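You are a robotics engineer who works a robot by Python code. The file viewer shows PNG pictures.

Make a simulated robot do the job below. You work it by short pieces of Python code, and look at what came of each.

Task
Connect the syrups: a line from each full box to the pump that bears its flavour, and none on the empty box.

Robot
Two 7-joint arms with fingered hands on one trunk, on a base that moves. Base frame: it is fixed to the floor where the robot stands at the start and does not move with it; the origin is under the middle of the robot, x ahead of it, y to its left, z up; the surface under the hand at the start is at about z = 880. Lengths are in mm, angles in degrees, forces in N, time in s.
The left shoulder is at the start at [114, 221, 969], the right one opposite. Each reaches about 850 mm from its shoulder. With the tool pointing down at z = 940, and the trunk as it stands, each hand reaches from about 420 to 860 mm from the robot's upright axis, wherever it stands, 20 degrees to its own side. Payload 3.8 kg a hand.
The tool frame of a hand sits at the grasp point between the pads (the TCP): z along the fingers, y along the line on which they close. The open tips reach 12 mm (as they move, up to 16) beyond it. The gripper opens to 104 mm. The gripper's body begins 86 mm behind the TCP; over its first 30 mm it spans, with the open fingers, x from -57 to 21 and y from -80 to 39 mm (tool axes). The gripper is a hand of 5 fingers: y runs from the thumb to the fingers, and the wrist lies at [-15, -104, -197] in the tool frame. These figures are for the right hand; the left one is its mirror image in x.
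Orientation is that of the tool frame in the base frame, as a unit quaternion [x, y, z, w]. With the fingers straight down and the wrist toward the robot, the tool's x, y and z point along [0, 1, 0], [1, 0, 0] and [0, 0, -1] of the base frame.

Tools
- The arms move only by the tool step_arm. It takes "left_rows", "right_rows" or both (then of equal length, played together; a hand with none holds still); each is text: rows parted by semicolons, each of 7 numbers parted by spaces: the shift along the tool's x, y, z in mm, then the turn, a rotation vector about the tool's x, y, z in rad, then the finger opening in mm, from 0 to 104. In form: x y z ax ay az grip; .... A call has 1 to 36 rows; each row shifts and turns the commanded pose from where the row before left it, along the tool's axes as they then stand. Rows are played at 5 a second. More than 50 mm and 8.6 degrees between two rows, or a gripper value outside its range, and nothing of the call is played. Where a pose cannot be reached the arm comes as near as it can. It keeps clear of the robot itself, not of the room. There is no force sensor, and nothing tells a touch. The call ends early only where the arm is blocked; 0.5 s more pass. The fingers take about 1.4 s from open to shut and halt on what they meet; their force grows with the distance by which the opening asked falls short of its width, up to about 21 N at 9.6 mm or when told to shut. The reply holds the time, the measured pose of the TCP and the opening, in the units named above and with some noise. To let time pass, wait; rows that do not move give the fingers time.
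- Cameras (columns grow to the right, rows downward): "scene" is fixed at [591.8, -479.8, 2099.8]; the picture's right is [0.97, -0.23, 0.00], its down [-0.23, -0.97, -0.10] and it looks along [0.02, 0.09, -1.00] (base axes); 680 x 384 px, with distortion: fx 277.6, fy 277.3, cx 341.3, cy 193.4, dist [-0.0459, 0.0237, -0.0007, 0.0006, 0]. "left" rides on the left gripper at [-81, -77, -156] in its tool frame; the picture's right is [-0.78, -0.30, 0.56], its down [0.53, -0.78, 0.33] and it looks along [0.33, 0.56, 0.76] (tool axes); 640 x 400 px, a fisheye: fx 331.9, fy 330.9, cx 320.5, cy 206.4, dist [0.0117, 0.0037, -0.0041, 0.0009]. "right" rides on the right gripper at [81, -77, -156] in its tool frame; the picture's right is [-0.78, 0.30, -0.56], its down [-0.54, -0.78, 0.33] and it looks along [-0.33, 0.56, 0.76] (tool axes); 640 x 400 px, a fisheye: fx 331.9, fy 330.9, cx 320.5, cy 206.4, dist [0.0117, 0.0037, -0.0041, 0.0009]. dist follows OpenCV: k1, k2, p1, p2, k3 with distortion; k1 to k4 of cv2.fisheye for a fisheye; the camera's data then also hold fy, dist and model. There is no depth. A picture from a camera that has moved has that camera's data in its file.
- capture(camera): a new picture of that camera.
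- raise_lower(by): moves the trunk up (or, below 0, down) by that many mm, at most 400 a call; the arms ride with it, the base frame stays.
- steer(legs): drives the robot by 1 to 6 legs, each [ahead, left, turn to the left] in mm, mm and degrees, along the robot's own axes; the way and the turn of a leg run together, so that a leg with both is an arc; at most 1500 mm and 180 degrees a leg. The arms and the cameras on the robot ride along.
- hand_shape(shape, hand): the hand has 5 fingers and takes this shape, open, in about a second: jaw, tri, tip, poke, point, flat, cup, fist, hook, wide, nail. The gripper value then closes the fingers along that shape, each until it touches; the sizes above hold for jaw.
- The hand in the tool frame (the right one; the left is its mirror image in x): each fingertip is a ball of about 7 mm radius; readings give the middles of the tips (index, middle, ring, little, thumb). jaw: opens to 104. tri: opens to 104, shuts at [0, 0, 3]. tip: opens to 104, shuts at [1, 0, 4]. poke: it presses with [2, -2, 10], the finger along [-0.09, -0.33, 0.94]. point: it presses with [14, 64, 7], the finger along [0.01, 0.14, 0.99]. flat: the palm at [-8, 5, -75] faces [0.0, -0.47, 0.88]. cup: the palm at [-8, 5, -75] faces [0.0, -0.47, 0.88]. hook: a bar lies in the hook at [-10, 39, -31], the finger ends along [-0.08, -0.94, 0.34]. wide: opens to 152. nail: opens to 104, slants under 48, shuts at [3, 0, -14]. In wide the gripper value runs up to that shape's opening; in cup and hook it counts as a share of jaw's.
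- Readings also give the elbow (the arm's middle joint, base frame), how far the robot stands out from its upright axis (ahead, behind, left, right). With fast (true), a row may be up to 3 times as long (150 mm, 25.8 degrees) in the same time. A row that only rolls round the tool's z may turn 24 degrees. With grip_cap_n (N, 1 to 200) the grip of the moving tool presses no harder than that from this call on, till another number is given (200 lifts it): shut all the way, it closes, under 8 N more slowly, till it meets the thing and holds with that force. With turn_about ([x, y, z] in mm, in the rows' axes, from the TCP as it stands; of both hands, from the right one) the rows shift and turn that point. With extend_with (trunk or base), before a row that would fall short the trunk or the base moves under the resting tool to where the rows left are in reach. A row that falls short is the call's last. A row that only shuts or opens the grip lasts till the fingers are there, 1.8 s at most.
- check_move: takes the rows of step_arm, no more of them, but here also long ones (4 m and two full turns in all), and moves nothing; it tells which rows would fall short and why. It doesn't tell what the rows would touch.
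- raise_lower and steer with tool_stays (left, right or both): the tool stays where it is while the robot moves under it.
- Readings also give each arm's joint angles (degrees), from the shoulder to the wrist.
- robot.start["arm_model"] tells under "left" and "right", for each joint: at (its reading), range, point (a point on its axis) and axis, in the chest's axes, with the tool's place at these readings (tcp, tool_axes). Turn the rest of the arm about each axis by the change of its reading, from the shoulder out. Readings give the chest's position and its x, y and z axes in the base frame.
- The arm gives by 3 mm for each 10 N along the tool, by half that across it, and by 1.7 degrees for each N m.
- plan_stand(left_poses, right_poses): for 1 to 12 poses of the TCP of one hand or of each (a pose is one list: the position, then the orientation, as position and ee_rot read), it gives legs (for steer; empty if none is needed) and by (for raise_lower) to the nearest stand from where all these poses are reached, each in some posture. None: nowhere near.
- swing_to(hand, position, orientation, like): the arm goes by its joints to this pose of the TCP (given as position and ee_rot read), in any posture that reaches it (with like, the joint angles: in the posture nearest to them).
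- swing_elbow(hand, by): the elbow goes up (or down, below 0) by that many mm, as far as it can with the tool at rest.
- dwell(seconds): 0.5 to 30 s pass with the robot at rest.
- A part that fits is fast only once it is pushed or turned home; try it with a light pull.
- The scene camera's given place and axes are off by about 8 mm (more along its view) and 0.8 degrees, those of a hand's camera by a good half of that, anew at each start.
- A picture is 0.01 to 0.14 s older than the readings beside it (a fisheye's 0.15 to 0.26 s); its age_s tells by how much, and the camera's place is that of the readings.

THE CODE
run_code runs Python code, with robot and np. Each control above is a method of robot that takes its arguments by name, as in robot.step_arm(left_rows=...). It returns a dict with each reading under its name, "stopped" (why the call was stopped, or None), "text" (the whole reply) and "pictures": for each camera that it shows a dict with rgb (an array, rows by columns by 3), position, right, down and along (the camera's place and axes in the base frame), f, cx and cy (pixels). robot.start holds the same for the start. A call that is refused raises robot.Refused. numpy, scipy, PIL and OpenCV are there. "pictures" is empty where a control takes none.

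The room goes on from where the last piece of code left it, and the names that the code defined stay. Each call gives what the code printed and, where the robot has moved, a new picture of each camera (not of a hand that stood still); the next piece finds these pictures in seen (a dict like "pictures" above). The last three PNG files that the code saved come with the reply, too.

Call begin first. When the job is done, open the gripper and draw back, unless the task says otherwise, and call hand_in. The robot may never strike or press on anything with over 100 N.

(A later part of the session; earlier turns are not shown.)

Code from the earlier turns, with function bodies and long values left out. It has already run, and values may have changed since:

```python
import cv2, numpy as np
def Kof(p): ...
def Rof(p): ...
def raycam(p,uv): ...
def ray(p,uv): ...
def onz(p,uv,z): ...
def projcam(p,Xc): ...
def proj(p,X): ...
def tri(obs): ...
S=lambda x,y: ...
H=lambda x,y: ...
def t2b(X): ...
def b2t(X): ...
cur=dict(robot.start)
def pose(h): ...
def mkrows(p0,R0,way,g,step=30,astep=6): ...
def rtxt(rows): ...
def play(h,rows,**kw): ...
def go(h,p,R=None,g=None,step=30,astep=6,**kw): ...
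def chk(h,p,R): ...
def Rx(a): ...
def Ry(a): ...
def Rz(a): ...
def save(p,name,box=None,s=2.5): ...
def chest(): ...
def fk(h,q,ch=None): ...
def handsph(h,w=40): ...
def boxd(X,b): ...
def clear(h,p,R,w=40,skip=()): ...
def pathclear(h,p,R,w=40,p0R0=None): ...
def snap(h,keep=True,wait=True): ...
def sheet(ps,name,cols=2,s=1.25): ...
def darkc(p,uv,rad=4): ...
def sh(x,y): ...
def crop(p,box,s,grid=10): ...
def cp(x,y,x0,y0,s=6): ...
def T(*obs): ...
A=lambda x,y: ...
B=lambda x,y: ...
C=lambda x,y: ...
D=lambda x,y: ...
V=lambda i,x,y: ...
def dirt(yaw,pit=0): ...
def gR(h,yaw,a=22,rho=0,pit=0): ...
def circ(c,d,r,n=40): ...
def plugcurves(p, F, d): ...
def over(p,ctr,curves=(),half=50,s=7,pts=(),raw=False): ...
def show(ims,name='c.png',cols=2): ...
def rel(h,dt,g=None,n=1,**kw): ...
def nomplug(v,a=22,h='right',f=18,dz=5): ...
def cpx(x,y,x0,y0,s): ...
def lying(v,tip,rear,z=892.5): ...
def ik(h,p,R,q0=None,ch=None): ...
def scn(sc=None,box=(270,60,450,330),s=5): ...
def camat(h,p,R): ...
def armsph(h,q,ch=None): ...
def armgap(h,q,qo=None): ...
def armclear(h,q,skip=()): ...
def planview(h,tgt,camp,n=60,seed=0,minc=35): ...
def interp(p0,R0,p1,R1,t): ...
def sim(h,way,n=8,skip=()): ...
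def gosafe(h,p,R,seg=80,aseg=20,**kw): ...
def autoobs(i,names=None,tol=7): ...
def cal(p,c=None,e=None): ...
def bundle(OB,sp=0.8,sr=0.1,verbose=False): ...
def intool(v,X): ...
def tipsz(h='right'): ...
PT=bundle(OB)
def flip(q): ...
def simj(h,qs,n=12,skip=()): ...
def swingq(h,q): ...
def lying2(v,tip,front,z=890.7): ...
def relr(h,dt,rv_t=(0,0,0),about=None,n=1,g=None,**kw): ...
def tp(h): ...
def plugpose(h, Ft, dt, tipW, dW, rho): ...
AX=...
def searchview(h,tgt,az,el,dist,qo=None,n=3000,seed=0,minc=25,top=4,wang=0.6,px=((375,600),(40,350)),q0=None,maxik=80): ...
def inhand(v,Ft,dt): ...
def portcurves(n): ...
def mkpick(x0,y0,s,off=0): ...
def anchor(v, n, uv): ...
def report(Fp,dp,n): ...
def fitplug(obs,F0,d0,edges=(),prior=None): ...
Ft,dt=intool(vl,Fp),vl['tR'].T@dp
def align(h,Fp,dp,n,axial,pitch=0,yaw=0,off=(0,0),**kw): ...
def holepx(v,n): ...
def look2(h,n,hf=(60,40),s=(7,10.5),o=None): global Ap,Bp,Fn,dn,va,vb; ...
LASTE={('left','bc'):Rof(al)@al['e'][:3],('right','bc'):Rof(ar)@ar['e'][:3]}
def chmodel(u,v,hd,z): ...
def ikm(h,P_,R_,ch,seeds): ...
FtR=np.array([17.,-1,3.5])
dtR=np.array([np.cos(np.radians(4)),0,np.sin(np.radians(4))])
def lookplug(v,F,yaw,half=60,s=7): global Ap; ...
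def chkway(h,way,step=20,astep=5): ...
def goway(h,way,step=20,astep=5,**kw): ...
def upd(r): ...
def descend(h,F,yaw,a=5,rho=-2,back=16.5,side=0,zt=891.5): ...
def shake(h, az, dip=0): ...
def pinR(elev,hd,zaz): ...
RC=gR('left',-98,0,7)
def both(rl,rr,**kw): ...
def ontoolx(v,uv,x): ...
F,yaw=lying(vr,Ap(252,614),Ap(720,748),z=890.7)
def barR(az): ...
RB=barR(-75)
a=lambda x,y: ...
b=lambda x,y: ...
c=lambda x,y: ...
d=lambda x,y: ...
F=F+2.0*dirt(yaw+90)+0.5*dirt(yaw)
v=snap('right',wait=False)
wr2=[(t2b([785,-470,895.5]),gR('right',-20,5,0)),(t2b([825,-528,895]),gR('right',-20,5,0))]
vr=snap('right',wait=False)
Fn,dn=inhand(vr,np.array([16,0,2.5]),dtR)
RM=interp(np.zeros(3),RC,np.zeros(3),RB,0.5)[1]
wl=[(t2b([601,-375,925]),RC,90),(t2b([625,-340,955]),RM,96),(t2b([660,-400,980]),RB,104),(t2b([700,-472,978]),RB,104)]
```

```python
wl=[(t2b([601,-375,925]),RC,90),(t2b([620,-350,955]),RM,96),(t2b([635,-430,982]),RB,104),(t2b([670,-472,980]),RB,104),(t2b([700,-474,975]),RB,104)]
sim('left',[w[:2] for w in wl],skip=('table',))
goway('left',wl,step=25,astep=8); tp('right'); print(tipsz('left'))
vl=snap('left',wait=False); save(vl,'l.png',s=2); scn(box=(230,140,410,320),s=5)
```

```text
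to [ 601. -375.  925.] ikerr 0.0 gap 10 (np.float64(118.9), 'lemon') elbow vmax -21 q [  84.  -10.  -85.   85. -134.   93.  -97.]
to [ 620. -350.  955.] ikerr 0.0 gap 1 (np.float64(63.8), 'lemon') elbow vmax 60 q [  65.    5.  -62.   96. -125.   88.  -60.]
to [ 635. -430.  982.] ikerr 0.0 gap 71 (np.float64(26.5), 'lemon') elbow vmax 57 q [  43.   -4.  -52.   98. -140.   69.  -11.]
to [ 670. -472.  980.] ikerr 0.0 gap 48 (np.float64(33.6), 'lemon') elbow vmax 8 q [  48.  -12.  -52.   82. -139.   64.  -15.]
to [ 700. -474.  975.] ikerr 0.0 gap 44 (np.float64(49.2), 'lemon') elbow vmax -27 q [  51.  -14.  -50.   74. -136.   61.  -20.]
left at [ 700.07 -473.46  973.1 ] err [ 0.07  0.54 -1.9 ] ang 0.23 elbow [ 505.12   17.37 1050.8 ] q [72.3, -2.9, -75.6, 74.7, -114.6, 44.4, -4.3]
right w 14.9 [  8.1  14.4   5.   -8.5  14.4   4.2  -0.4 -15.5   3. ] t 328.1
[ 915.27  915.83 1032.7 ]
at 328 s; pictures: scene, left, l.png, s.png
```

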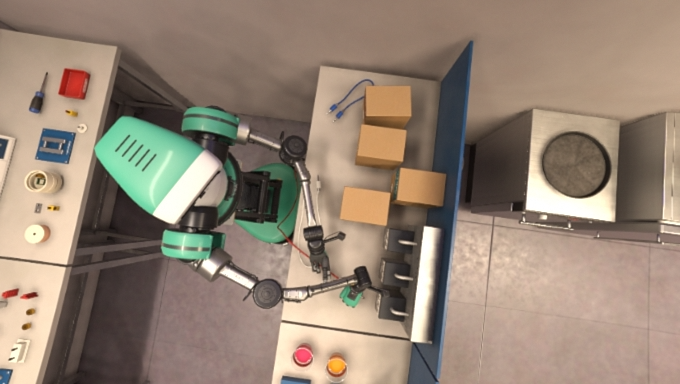

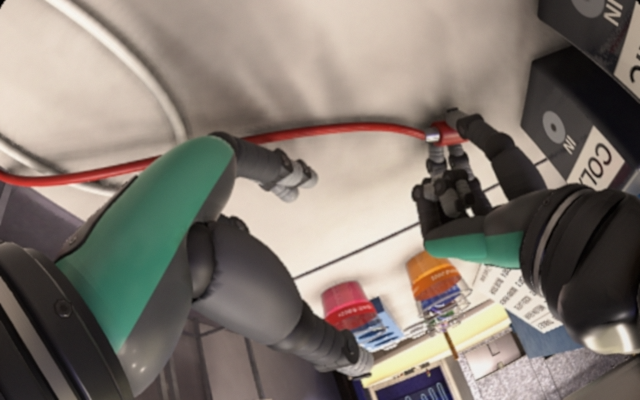

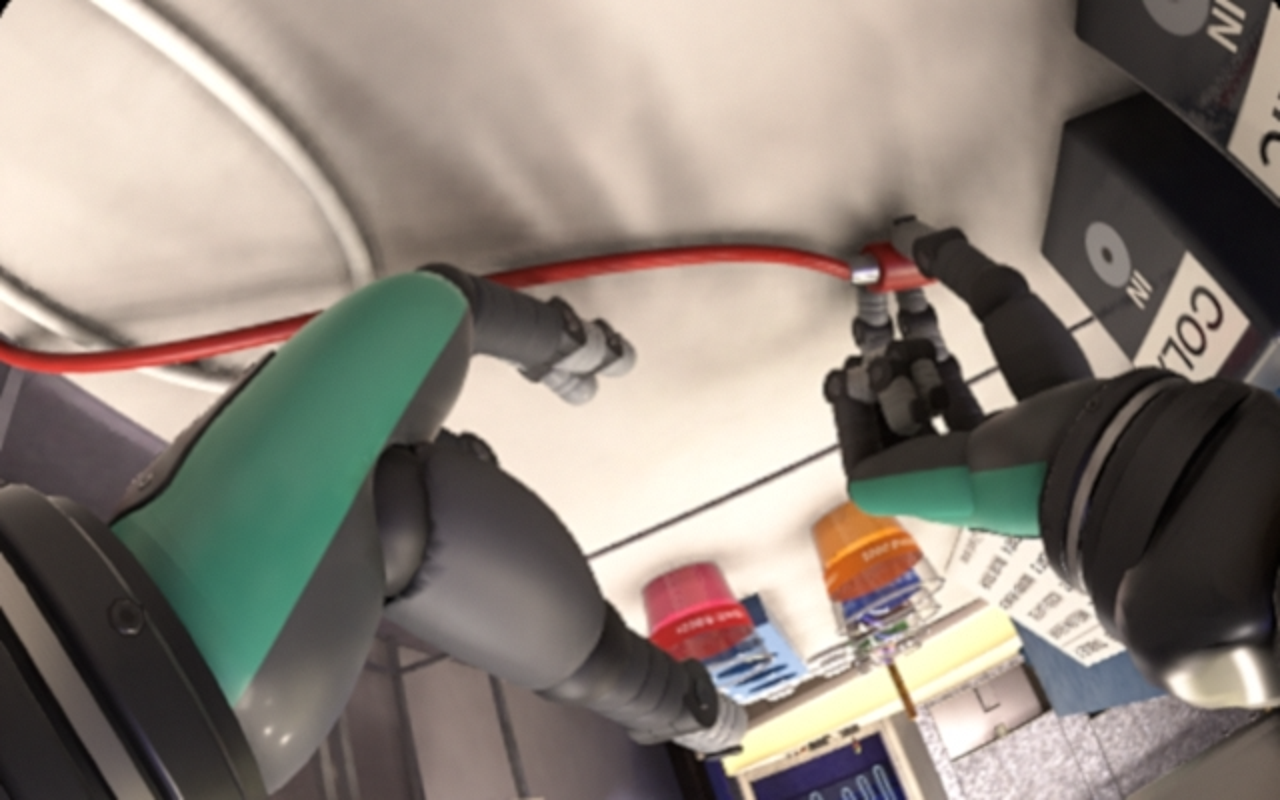

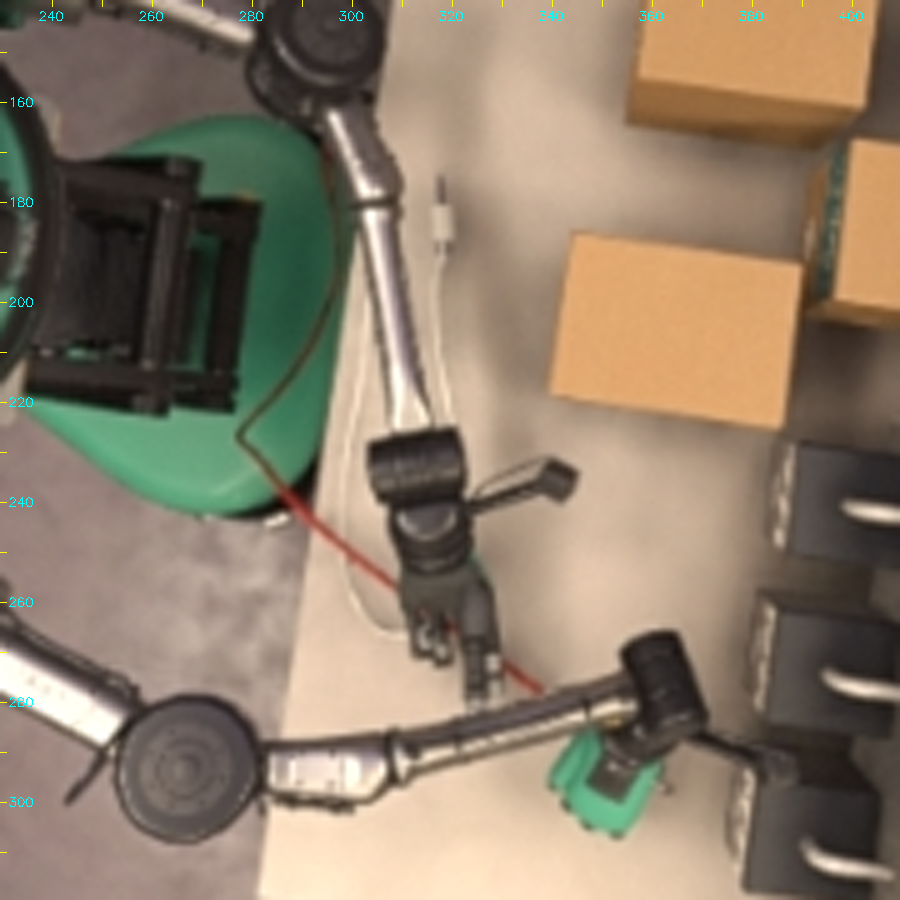

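```python
for z in (884,895): print(z,b2t(onz(cal(vl),[(255,141),(290,134),(330,128),(380,127)],z)).ravel())
sc=robot.capture(camera='scene')['pictures']['scene']
print(b2t(onz(sc,[cpx(395,585,230,140,5),cpx(450,627,230,140,5),cpx(505,664,230,140,5),cpx(542,690,230,140,5)],890))+[13,5,0])
print(b2t(vl['tp']+vl['tips'][[0,1]]@vl['tR'].T))
```

```text
884 [ 687.78 -454.64  884.    710.48 -463.71  884.    736.86 -475.59  884.    771.43 -497.26  884.  ]
895 [ 690.95 -445.17  895.    712.17 -453.66  895.    736.83 -464.75  895.    769.14 -485.01  895.  ]
[[ 619.62 -405.23  890.  ]
 [ 671.56 -433.91  890.  ]
 [ 722.64 -458.33  890.  ]
 [ 757.02 -475.67  890.  ]]
[[ 710.27 -474.23  915.27]
 [ 692.17 -479.34  915.83]]
at 328 s; pictures: none, as the robot has not moved
```

```python
rel('left',[-1,6,-18],n=2); rel('left',[0,0,-7.5],n=2); print(tipsz('left')); tp('right')
vl=snap('left',wait=False); save(vl,'l.png',s=2)
```

```text
left at(t) [ 697.37 -468.93  958.1 ] moved [ -2.7    4.53 -15.  ] w 103.8
left at(t) [ 696.82 -468.61  952.7 ] moved [-0.55  0.32 -5.4 ] w 103.2
[ 894.82  897.06 1012.3 ]
right w 14.9 [  8.1  14.4   5.   -8.5  14.4   4.2  -0.4 -15.5   3. ] t 329.8
at 330 s; pictures: scene, left, l.png
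```

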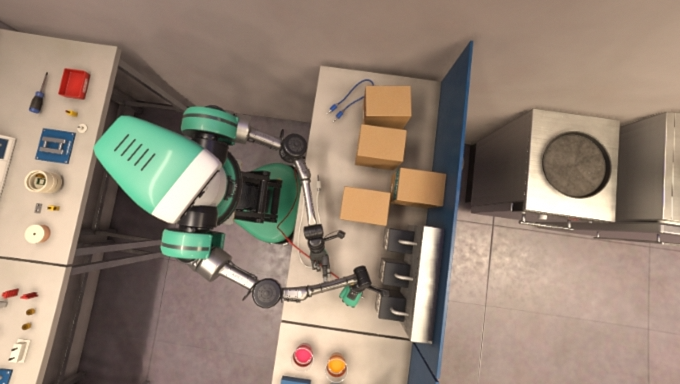

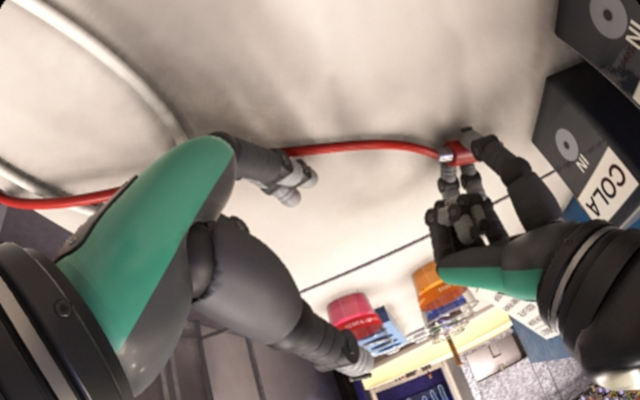

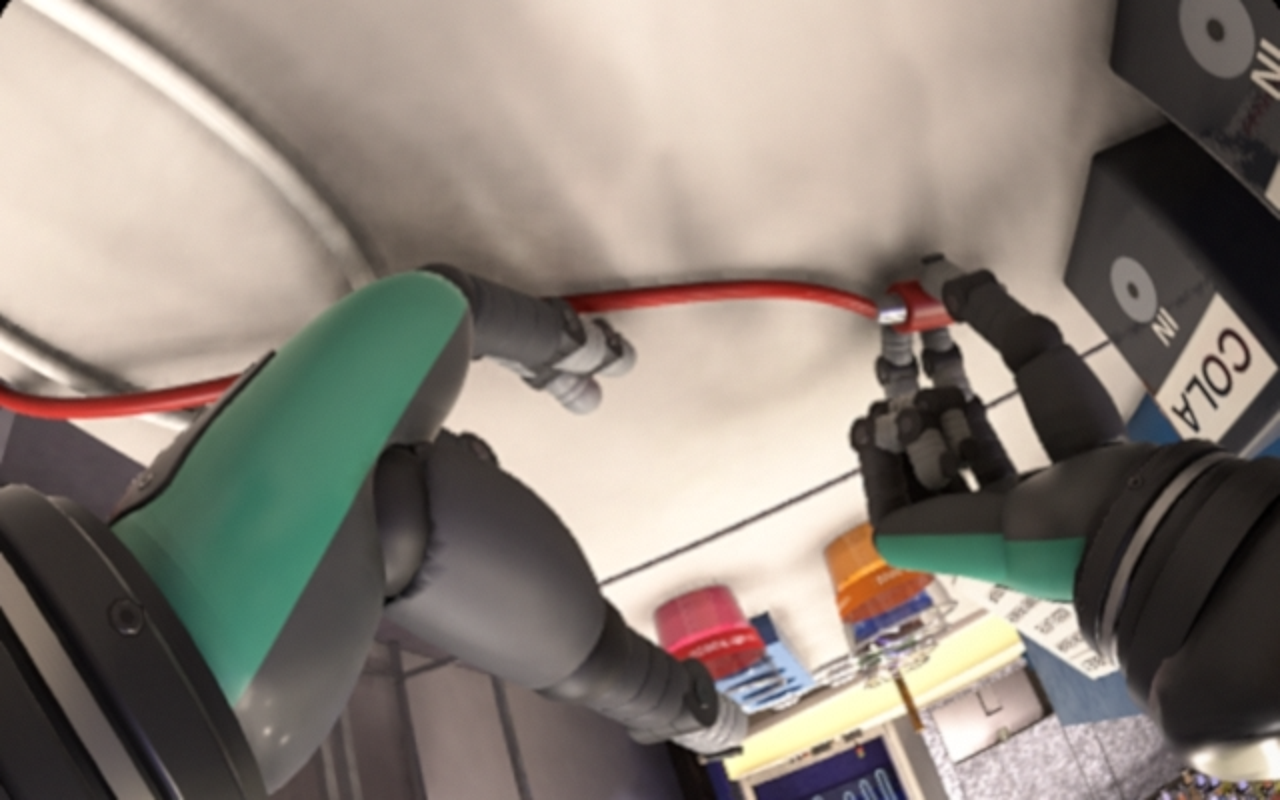

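```python
import inspect
vr=snap('right',wait=False); vl=snap('left',wait=False)
from PIL import Image
Image.fromarray(np.vstack([vr['rgb'],vl['rgb']])).resize((1280,1600),Image.LANCZOS).save('a.png')
scn()
tp('right'); tp('left'); print(b2t(pose('right')[0]),b2t(pose('left')[0])); print(cur['right_joint angles'],cur['left_joint angles'])
print(FtR,dtR,Ft,dt); print(LASTE)
print([k for k in cur])
```

```text
right w 14.9 [  8.1  14.4   5.   -8.5  14.4   4.2  -0.4 -15.5   3. ] t 329.8
left w 103.2 [ -9.8  57.8   3.4  10.   55.7   5.7   0.7 -59.6   1.1] t 329.8
[ 824.52 -526.7   895.5 ] [ 696.82 -468.61  952.7 ]
[95.9, 29.3, -104.3, 48.8, 68.3, -99.1, 131.9] [73.3, -1.7, -79.8, 74.5, -112.3, 40.8, -3.7]
[17.  -1.   3.5] [1.   0.   0.07] [-15.68   2.79   8.1 ] [-0.99  0.08  0.08]
{('left', 'bc'): array([ 0.19,  3.44, -0.03]), ('right', 'bc'): array([-0.19, -0.28, -1.22])}
['stopped', 'text', 'time_s', 'left_position', 'left_ee_rot', 'left_width', 'left_shape', 'left_fingertips', 'left_joint angles', 'left_elbow', 'right_position', 'right_ee_rot', 'right_width', 'right_shape', 'right_fingertips', 'right_joint angles', 'right_elbow', 'trunk travel left (down, up)', 'robot x, y, heading', 'stands out', 'chest position', 'chest axes', 'pictures', 'arm_model', "right joints allow a turn about the tool's z of", "left joints allow a turn about the tool's z of", 'taken', 'right hand out of reach, approached as far as the arm can', 'left hand out of reach, approached as far as the arm can']
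at 330 s; pictures: a.png, s.png
```

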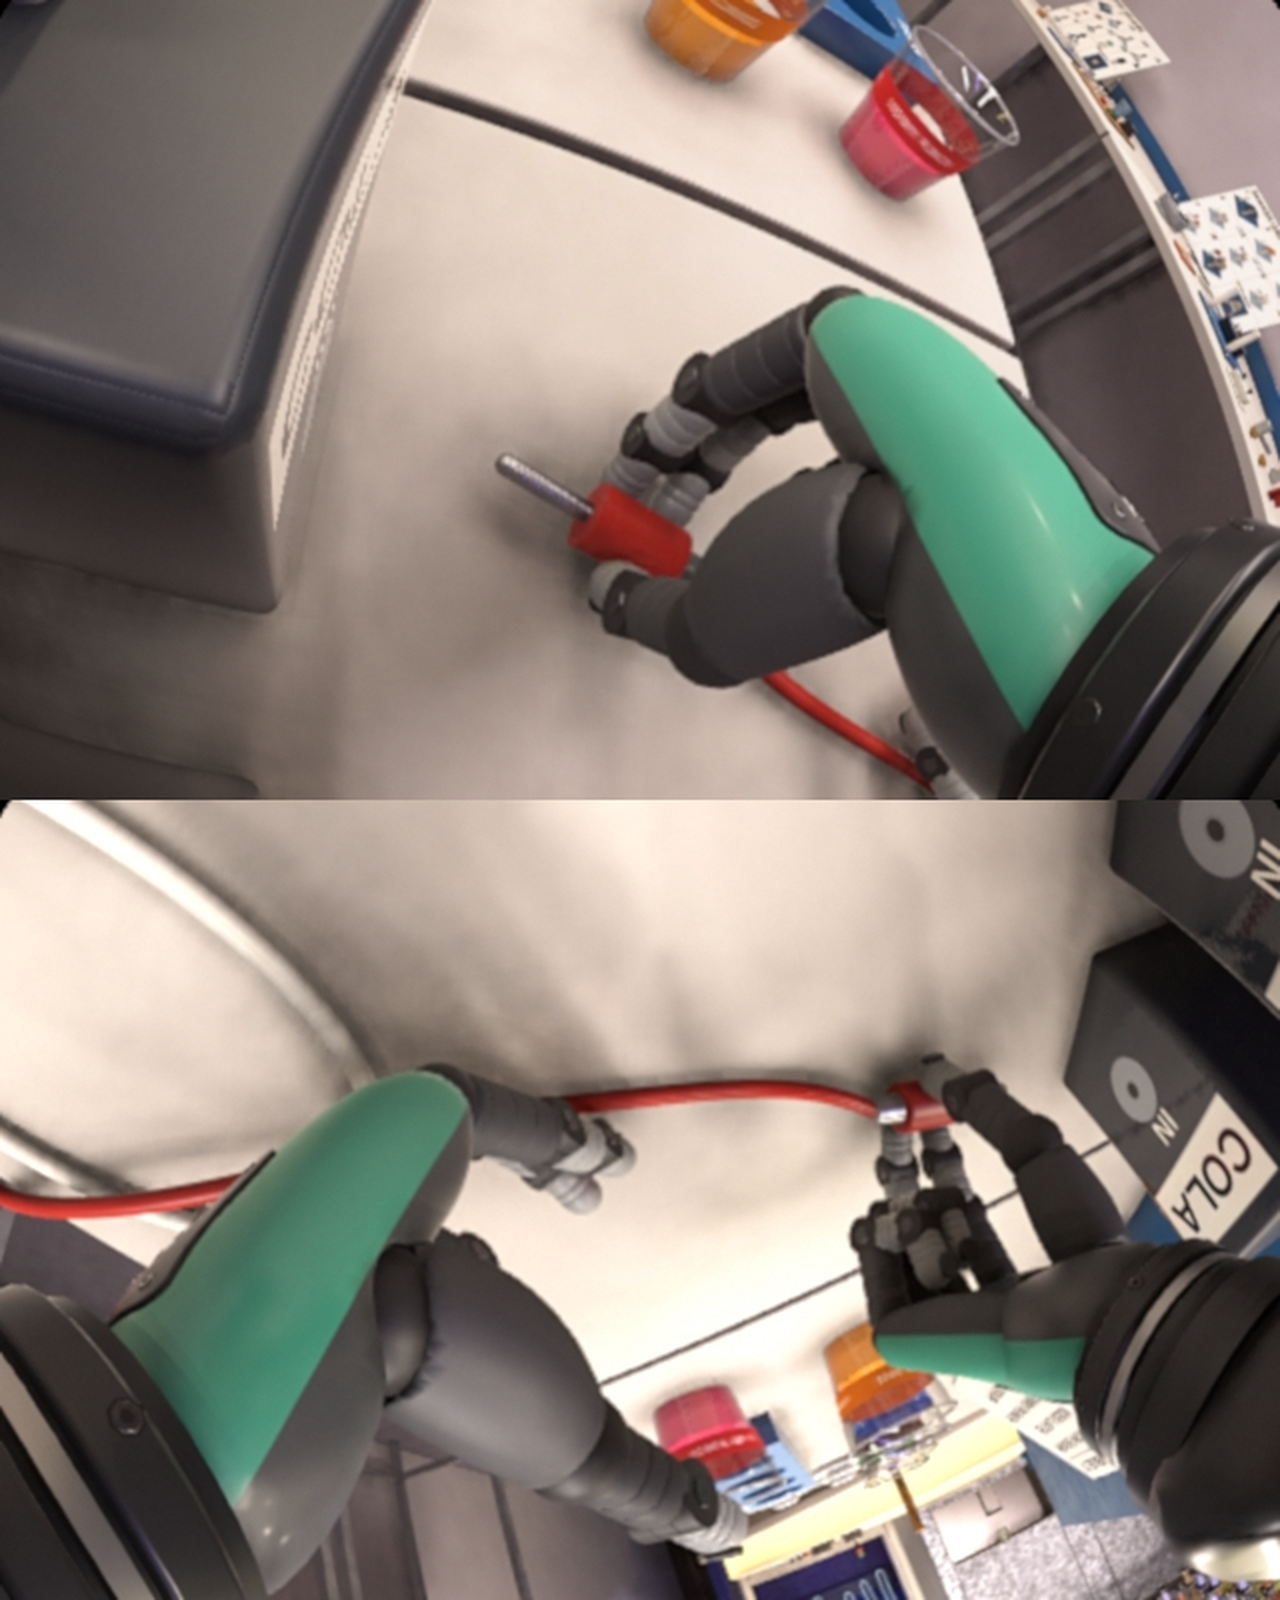

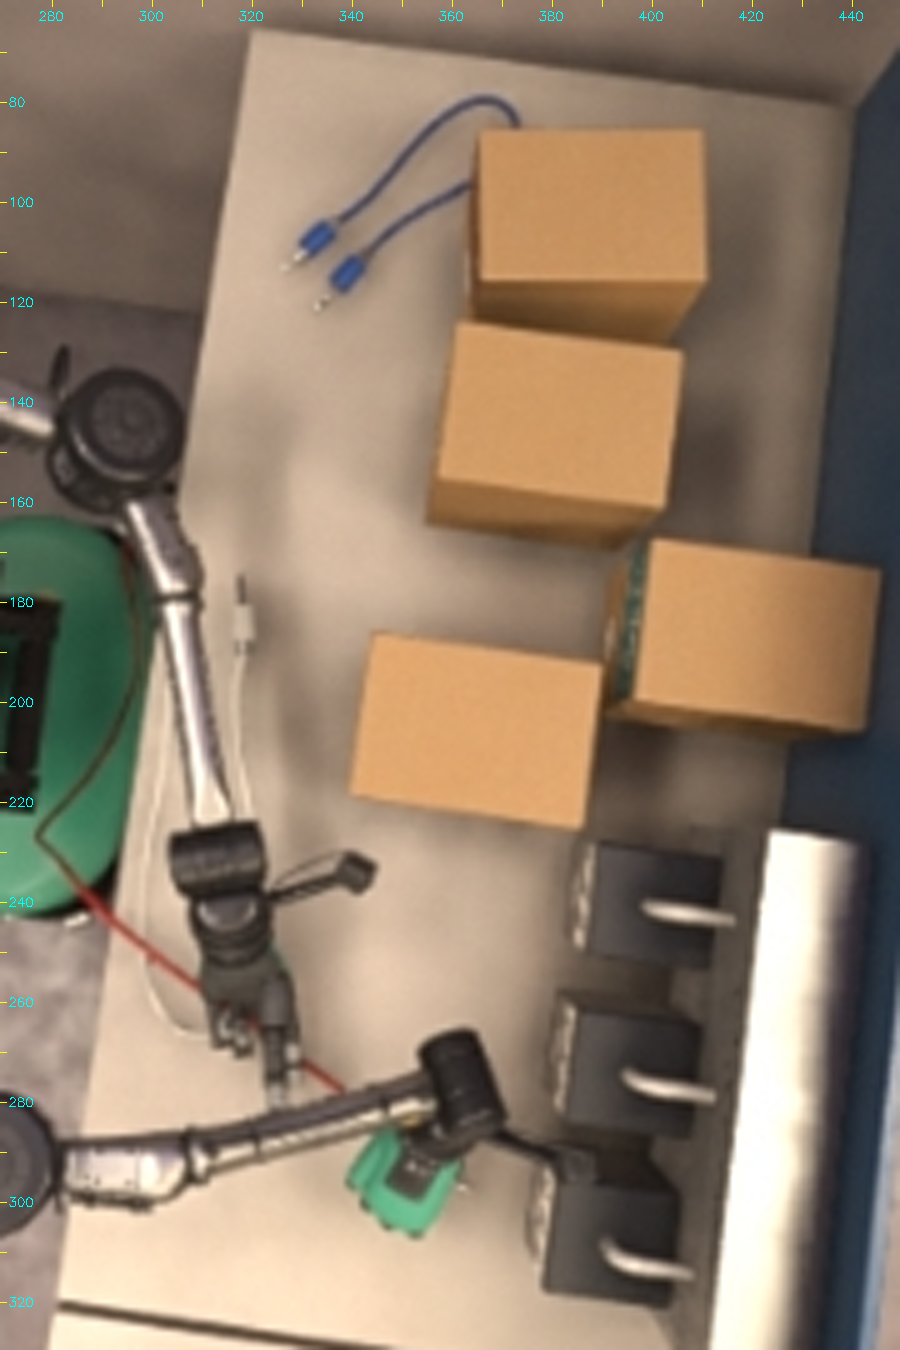

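```python
play('right',[[0,0,0,0,0,0,32]])
v1=snap('right'); v2=snap('left',wait=False)
show([crop(vr,(220,190,400,330),5),crop(v1,(220,190,400,330),5)],'a.png')
show([crop(vl,(260,90,520,230),3.5),crop(v2,(260,90,520,230),3.5)],'b.png')
tp('right'); print(tipsz('right'),tipsz('left'))
```

```text
right w 32.8 [  8.8  23.2   3.7  -8.7  22.4   4.4  -0.1 -23.7   2.3] t 332.5
[891.12 888.88 891.87] [ 898.16  897.24 1015.6 ]
at 333 s; pictures: scene, right, left, a.png, b.png
```

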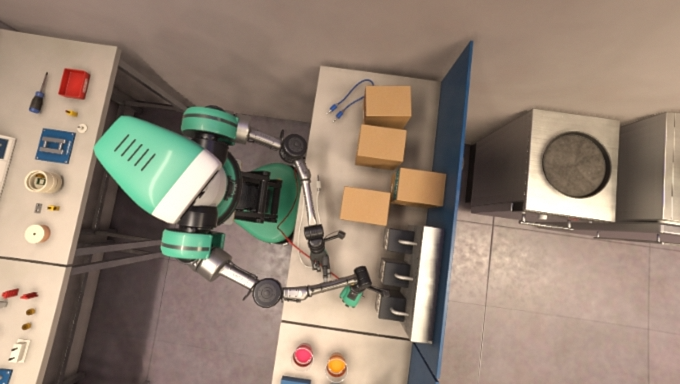

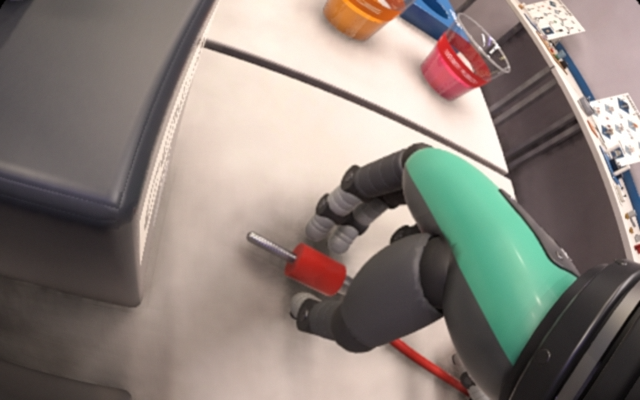

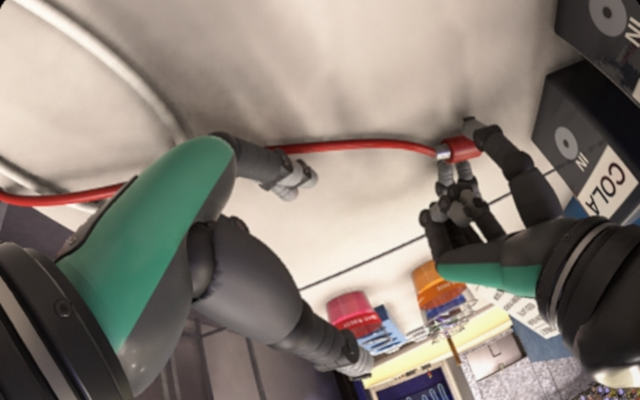

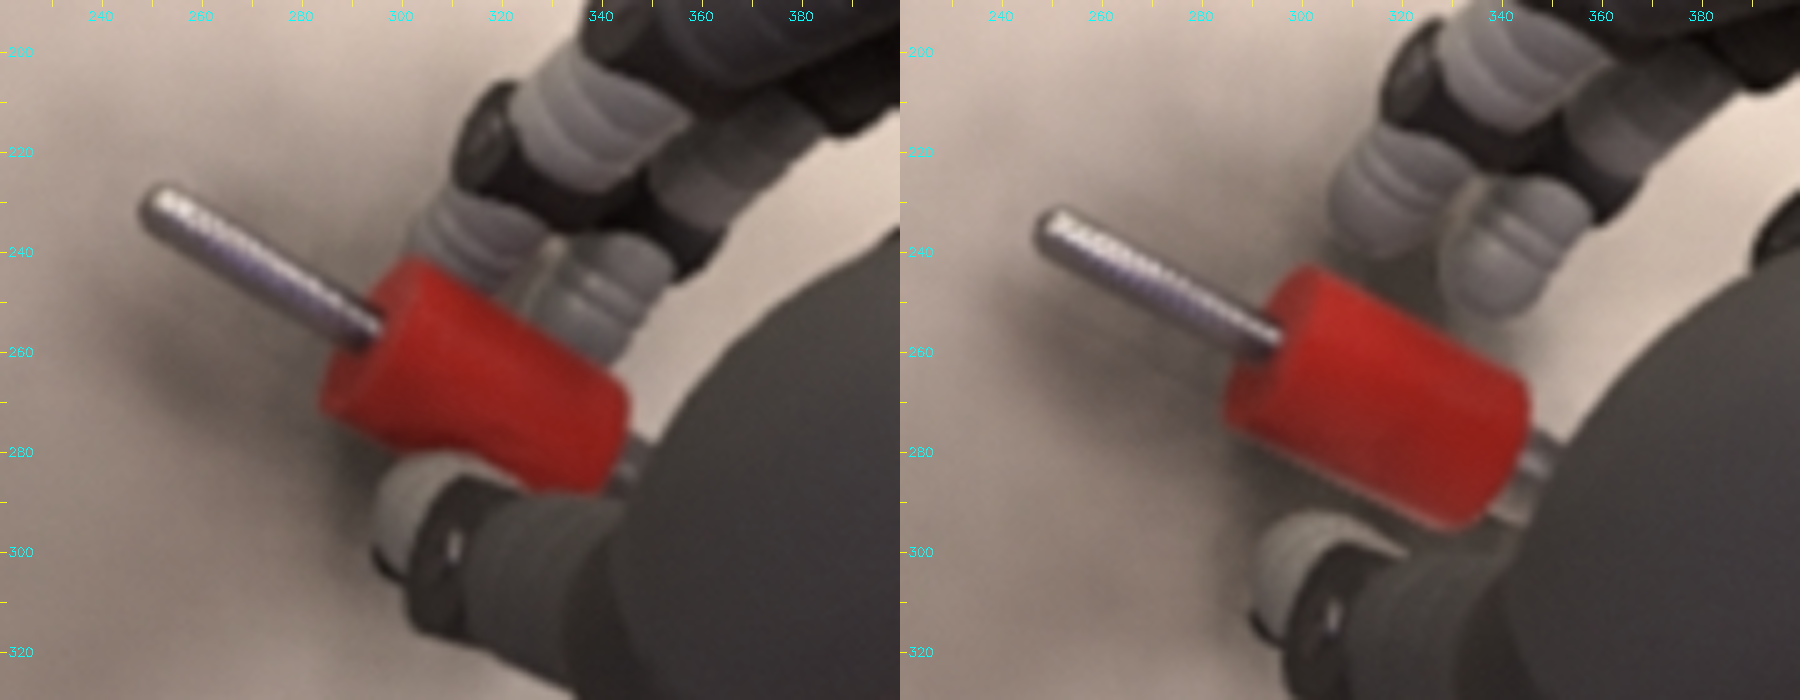

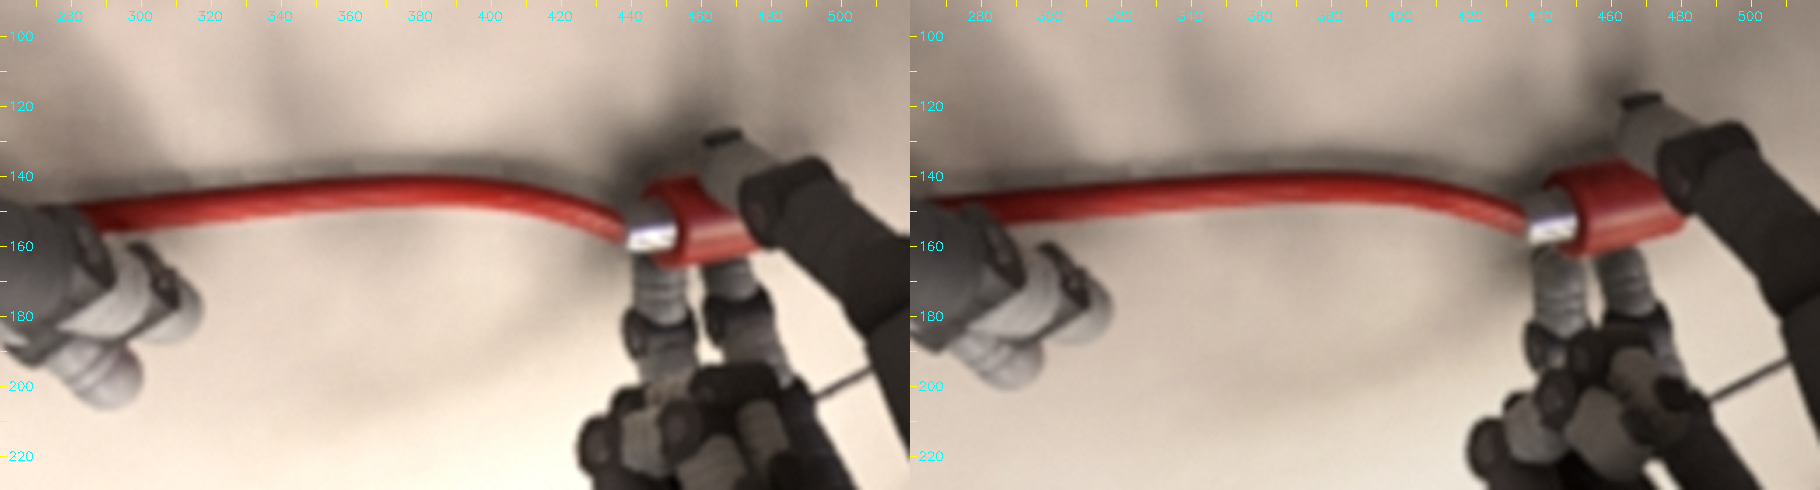

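```python
play('right',[[0,0,0,0,0,0,23]]); play('right',[[0,0,0,0,0,0,0]],grip_cap_n=6); tp('right')
pl0=pose('left'); pr0=pose('right')
r=upd(robot.raise_lower(by=-50,tool_stays='both')); print(r['stopped'])
print(b2t(pose('left')[0]-pl0[0]),b2t(pose('right')[0]-pr0[0]),b2t(cur['chest position']),cur['left_joint angles'],cur['right_joint angles'],b2t(cur['left_elbow']),b2t(cur['right_elbow']))
tp('right'); print(tipsz('right'),tipsz('left'))
```

```text
right w 20.3 [  9.4  13.6   4.3  -8.9  15.7   2.9  -0.1 -17.3   1.2] t 334.6
None
[-0.06 -0.13  0.  ] [-1.05  0.78  2.4 ] [ 219.54 -165.63 1118.2 ] [80.5, -0.8, -76.8, 81.2, -114.1, 46.6, 2.7] [106.1, 34.8, -104.8, 59.1, 70.2, -104.9, 133.5] [ 534.8    26.84 1016.5 ] [ 518.16 -523.05 1129.4 ]
right w 18.2 [  9.4  13.7   4.   -8.9  15.7   2.9   0.1 -18.4   2.9] t 336.1
[893.3  892.78 893.68] [ 898.16  897.22 1015.6 ]
at 336 s; pictures: scene, right, left
```

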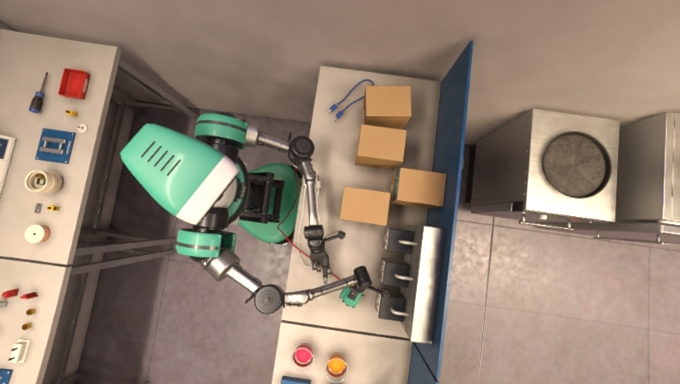

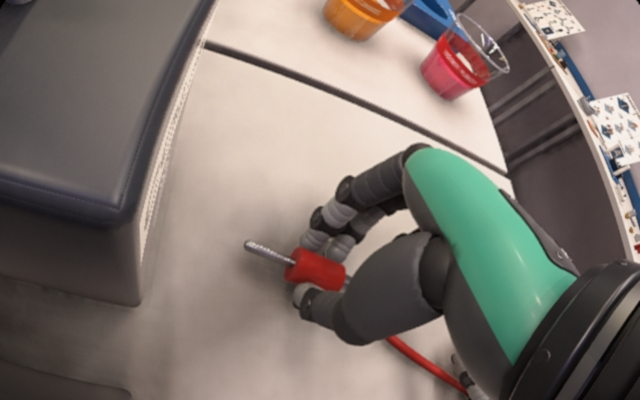

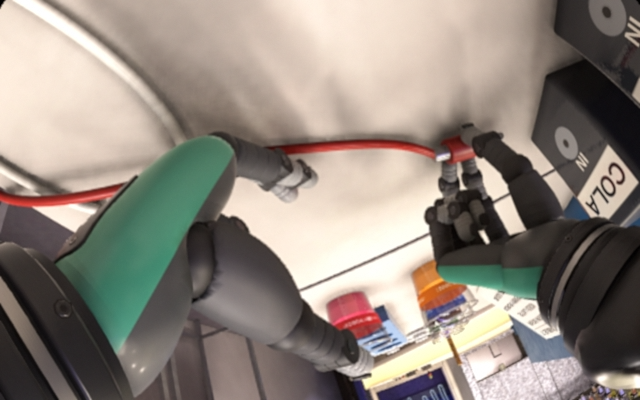

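```python
for by in (-40,-35):
    r=upd(robot.raise_lower(by=by,tool_stays='both')); print(r['stopped'])
    print(b2t(pose('left')[0]-pl0[0]),b2t(pose('right')[0]-pr0[0]),b2t(cur['chest position']),cur['left_joint angles'],cur['right_joint angles'],b2t(cur['left_elbow']),b2t(cur['right_elbow']))
    tp('right'); print(tipsz('right'),tipsz('left'))
    if cur['left_elbow'][2]<975: break
play('right',[[0,0,0,0,0,0,36]])
print(b2t(AX['pc']), robot.start['arm_model']['right'])
```

```text
None
[-0.29  0.75 -0.7 ] [-0.59  0.42  2.6 ] [ 234.96 -165.06 1074.7 ] [86.8, -0.8, -73.5, 85.8, -114.7, 52.0, 7.2] [113.9, 38.7, -102.8, 65.8, 70.3, -110.5, 133.7] [552.45  27.19 985.9 ] [ 526.07 -542.83 1101.7 ]
right w 18.2 [  9.4  13.7   4.   -8.9  15.7   2.9   0.1 -18.4   2.9] t 337.5
[893.5  892.98 893.88] [ 897.49  896.51 1014.9 ]
None
[-0.3   1.06 -0.9 ] [0.91 0.99 2.8 ] [ 251.31 -165.53 1037.8 ] [92.2, -1.5, -70.2, 88.7, -114.7, 56.7, 10.4] [121.1, 41.1, -101.8, 70.1, 71.2, -115.0, 133.4] [571.76  25.71 958.7 ] [ 531.18 -553.61 1077.9 ]
right w 18.2 [  9.4  13.7   4.   -8.9  15.7   2.9   0.1 -18.4   2.9] t 338.8
[893.68 893.13 894.13] [ 897.3  896.3 1014.7]
[ 1.   -0.01  0.  ] {'at': [133.64, 73.79, -50.75, 98.65, 89.49, -115.17, 23.28], 'range': [[-66.0, 170.0], [-23.0, 147.0], [-147.0, 147.0], [2.0, 144.0], [-164.0, 164.0], [-115.0, 115.0], [-172.0, 172.0]], 'point': [[39.6, -152.0, 0.2], [39.6, -221.0, 0.2], [57.2, -305.1, 17.1], [101.5, -495.0, 85.2], [115.1, -484.5, 192.9], [130.6, -404.6, 400.5], [177.6, -404.6, 371.9]], 'axis': [[0.0, -1.0, 0.0001], [0.6904, -0.0001, -0.7234], [0.2019, -0.9603, 0.1928], [-0.9742, -0.1765, 0.1407], [0.0695, 0.3582, 0.931], [0.206, -0.9183, 0.338], [0.8539, 0.0, -0.5205]], 'slides': [False, False, False, False, False, False, False], 'tcp':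 [300.4, -389.7, 255.7], 'tool_axes': [[-0.0003, 1.0, -0.0005], [0.9296, 0.0005, 0.3687], [0.3687, -0.0004, -0.9296]]}
at 340 s; pictures: scene, right, left
```

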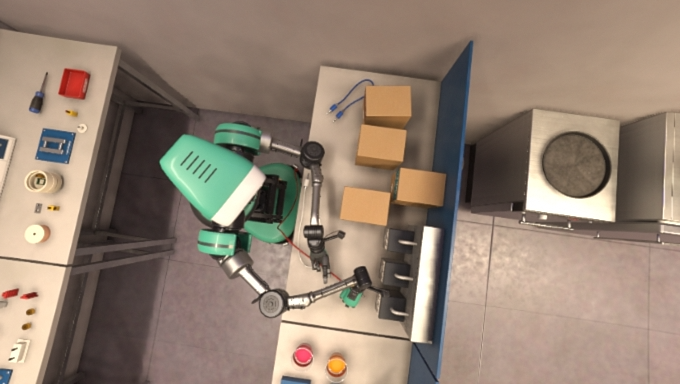

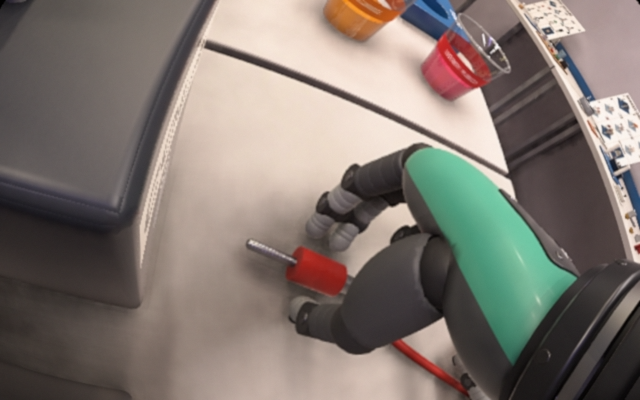

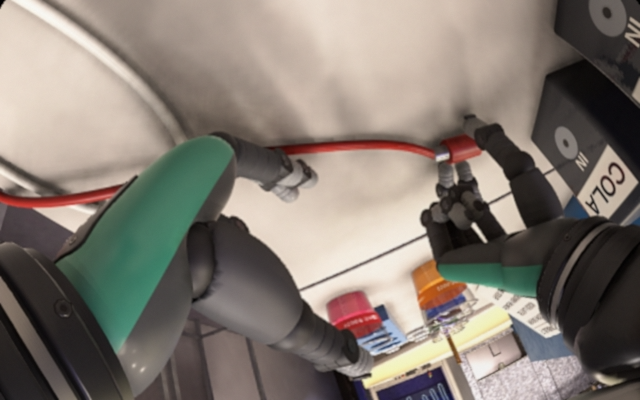

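```python
Ft=np.array([17.,-1,3.5]); dt=np.array([1,0,0.087]); dt/=np.linalg.norm(dt)
for rho in (-15,-2,10):
  for ax in (-15,30):
    p,R=plugpose('right',Ft,dt,PT['pc']+ax*AX['pc'],AX['pc'],rho)
    p0,R0=pose('right')
    print(rho,ax,b2t(p),chkway('right',[(p0+[0,0,30],R0),(p,R)]), b2t(p+R@[81,-77,-156]))
```

```text
-15 -15 [ 853.11 -536.65  927.44] True [ 921.5  -420.94 1064.41]
-15 30 [ 898.11 -537.12  927.44] True [ 966.5  -421.41 1064.41]
-2 -15 [ 853.1  -537.13  927.28] True [ 921.14 -455.22 1086.93]
-2 30 [ 898.1  -537.61  927.28] True [ 966.14 -455.69 1086.93]
10 -15 [ 853.1  -537.54  927.04] True [ 920.77 -490.62 1100.38]
10 30 [ 898.1  -538.01  927.04] True [ 965.77 -491.09 1100.38]
at 340 s; pictures: scene
```

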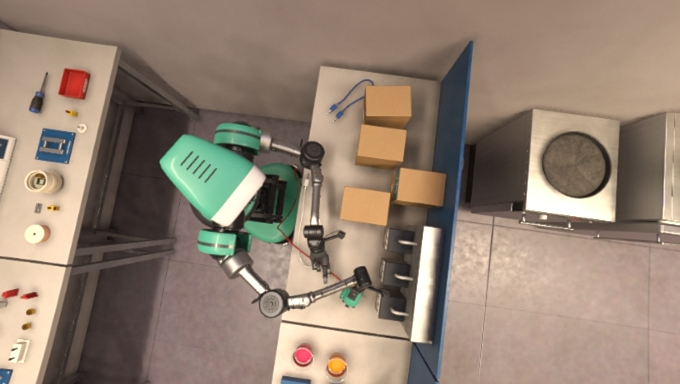

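```python
p0,R0=pose('right'); PG0=(p0.copy(),R0.copy())
p,R=plugpose('right',Ft,dt,PT['pc']-15*AX['pc'],AX['pc'],-2)
goway('right',[(p0+[0,0,30],R0),(p,R,17)],step=12,astep=5)
look2('right','pc')
print(b2t(pose('left')[0]), tipsz('left'))
```

```text
right at [ 852.   -537.47  925.9 ] err [-1.1  -0.33 -1.38] ang 0.54 elbow [ 519.69 -552.99 1115.3 ] q [130.6, 40.8, -112.9, 71.0, 71.8, -103.6, 115.0]
crop origin 212 185 scale 7
crop origin 496 116 scale 10.5
[ 698.32 -468.89  955.1 ] [ 897.25  895.34 1014.7 ]
at 343 s; pictures: scene, right, left, c.png, d.png
```

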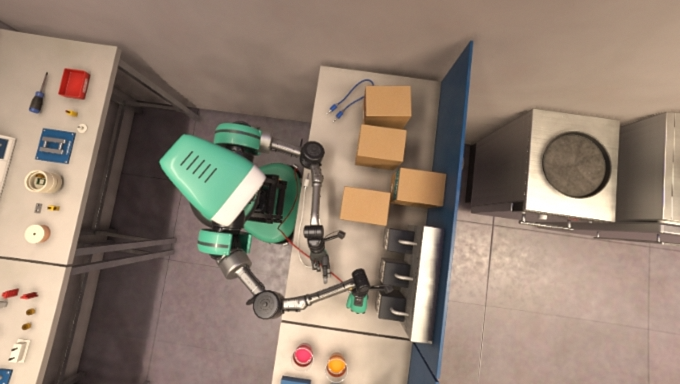

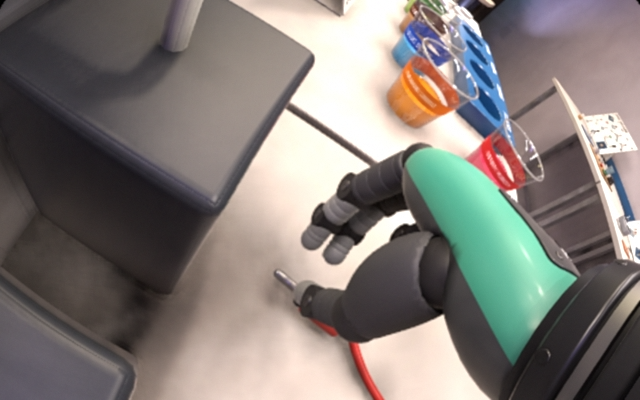

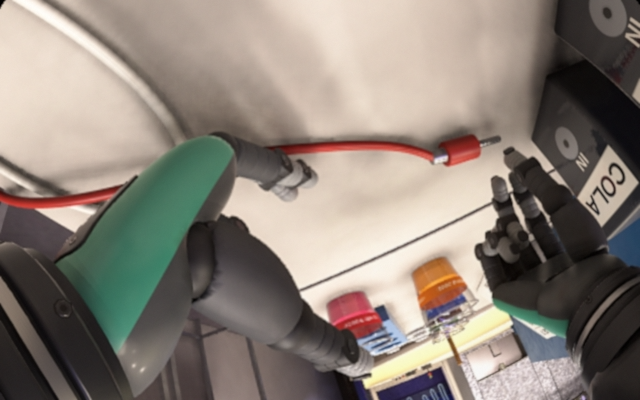

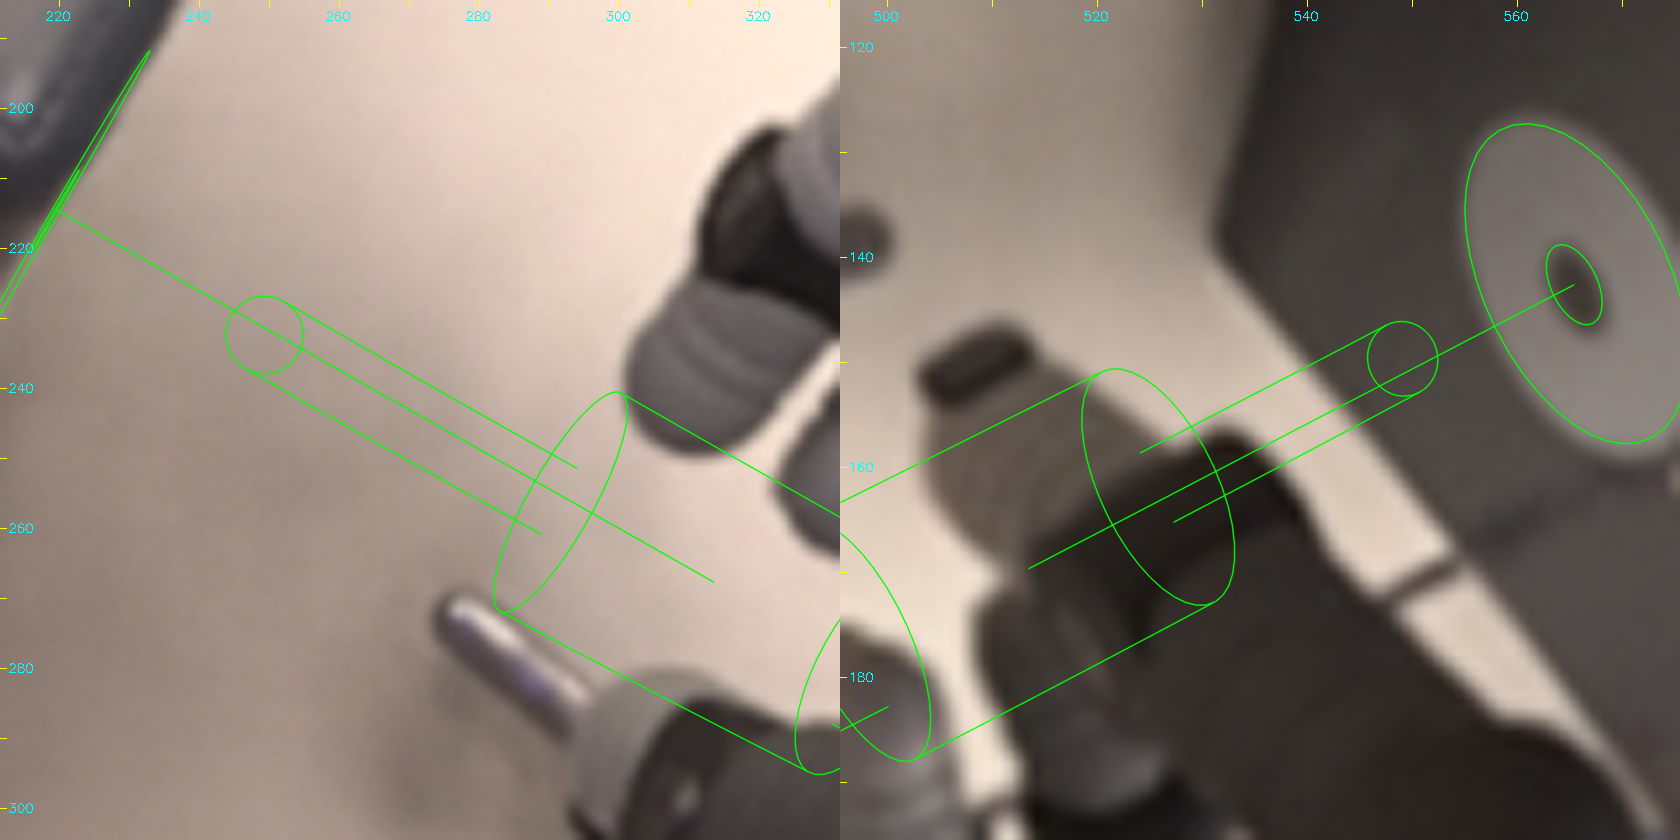

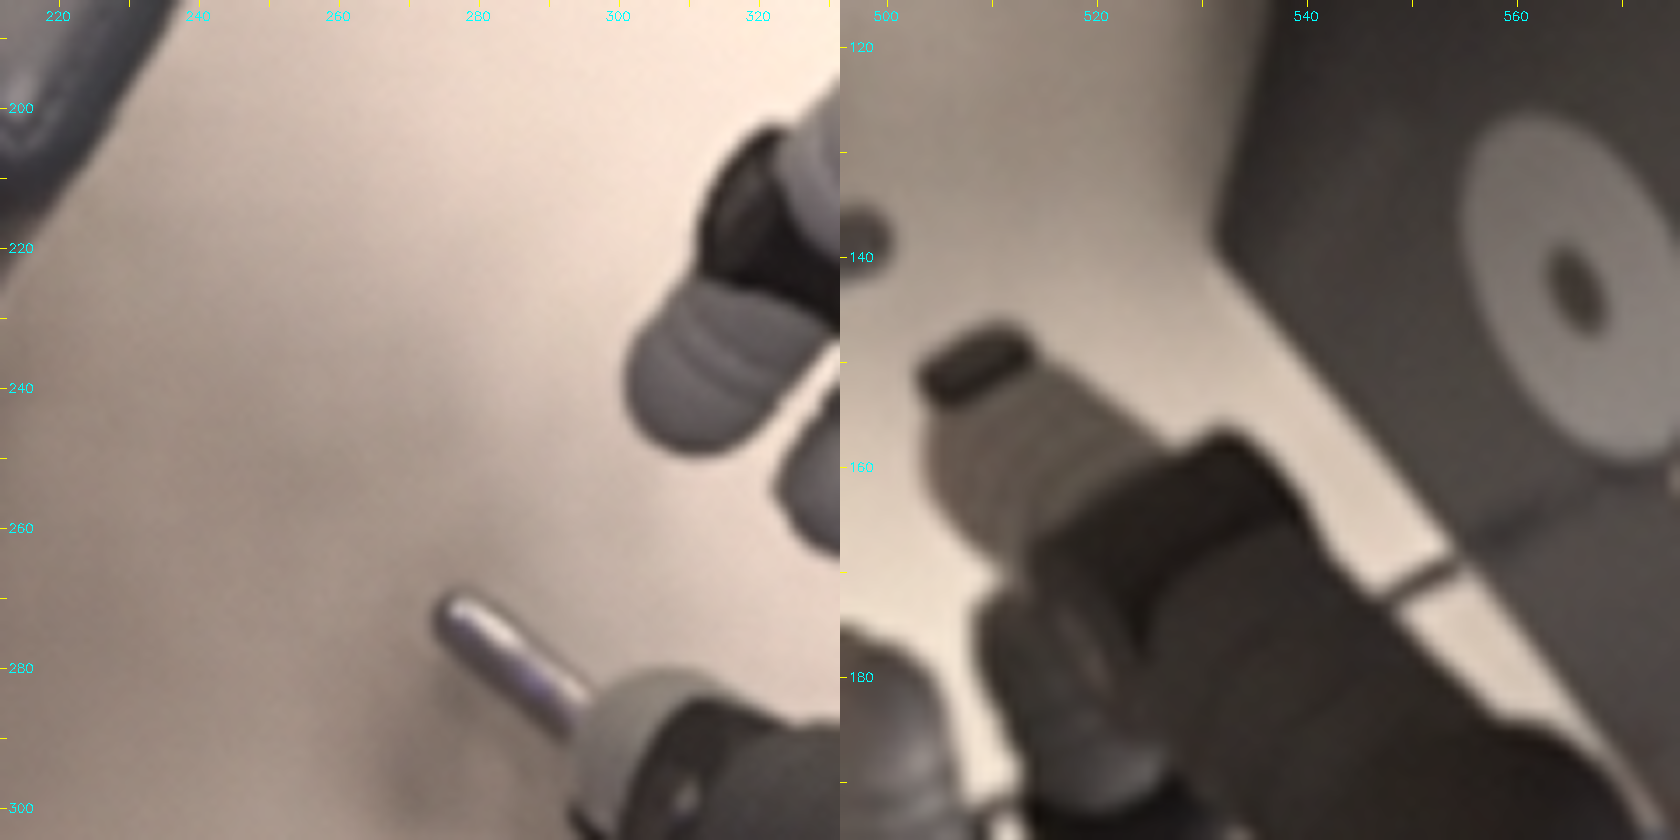

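```python
def dW(n,pitch=0,yaw=0):
    ax=AX[n]; lat=np.cross([0,0,1.],ax); y,pt=np.radians([yaw,pitch]); return np.cos(pt)*(np.cos(y)*ax+np.sin(y)*lat)+np.sin(pt)*np.array([0,0,1.])
p,R=plugpose('right',Ft,dt,PT['pc']-12*AX['pc'],dW('pc',10),-2)
goway('right',[(p,R,17)],step=12,astep=5)
look2('right','pc')
show([crop(va,(185,175,275,265),10)],'a.png')
```

```text
right at [ 855.37 -538.43  921.1 ] err [-1.1  -1.26  2.05] ang 0.43 elbow [ 500.55 -578.76 1103.5 ] q [131.0, 47.3, -112.2, 82.2, 66.4, -98.5, 125.8]
crop origin 214 182 scale 7
crop origin 499 116 scale 10.5
at 345 s; pictures: scene, right, left, c.png, d.png, a.png
```

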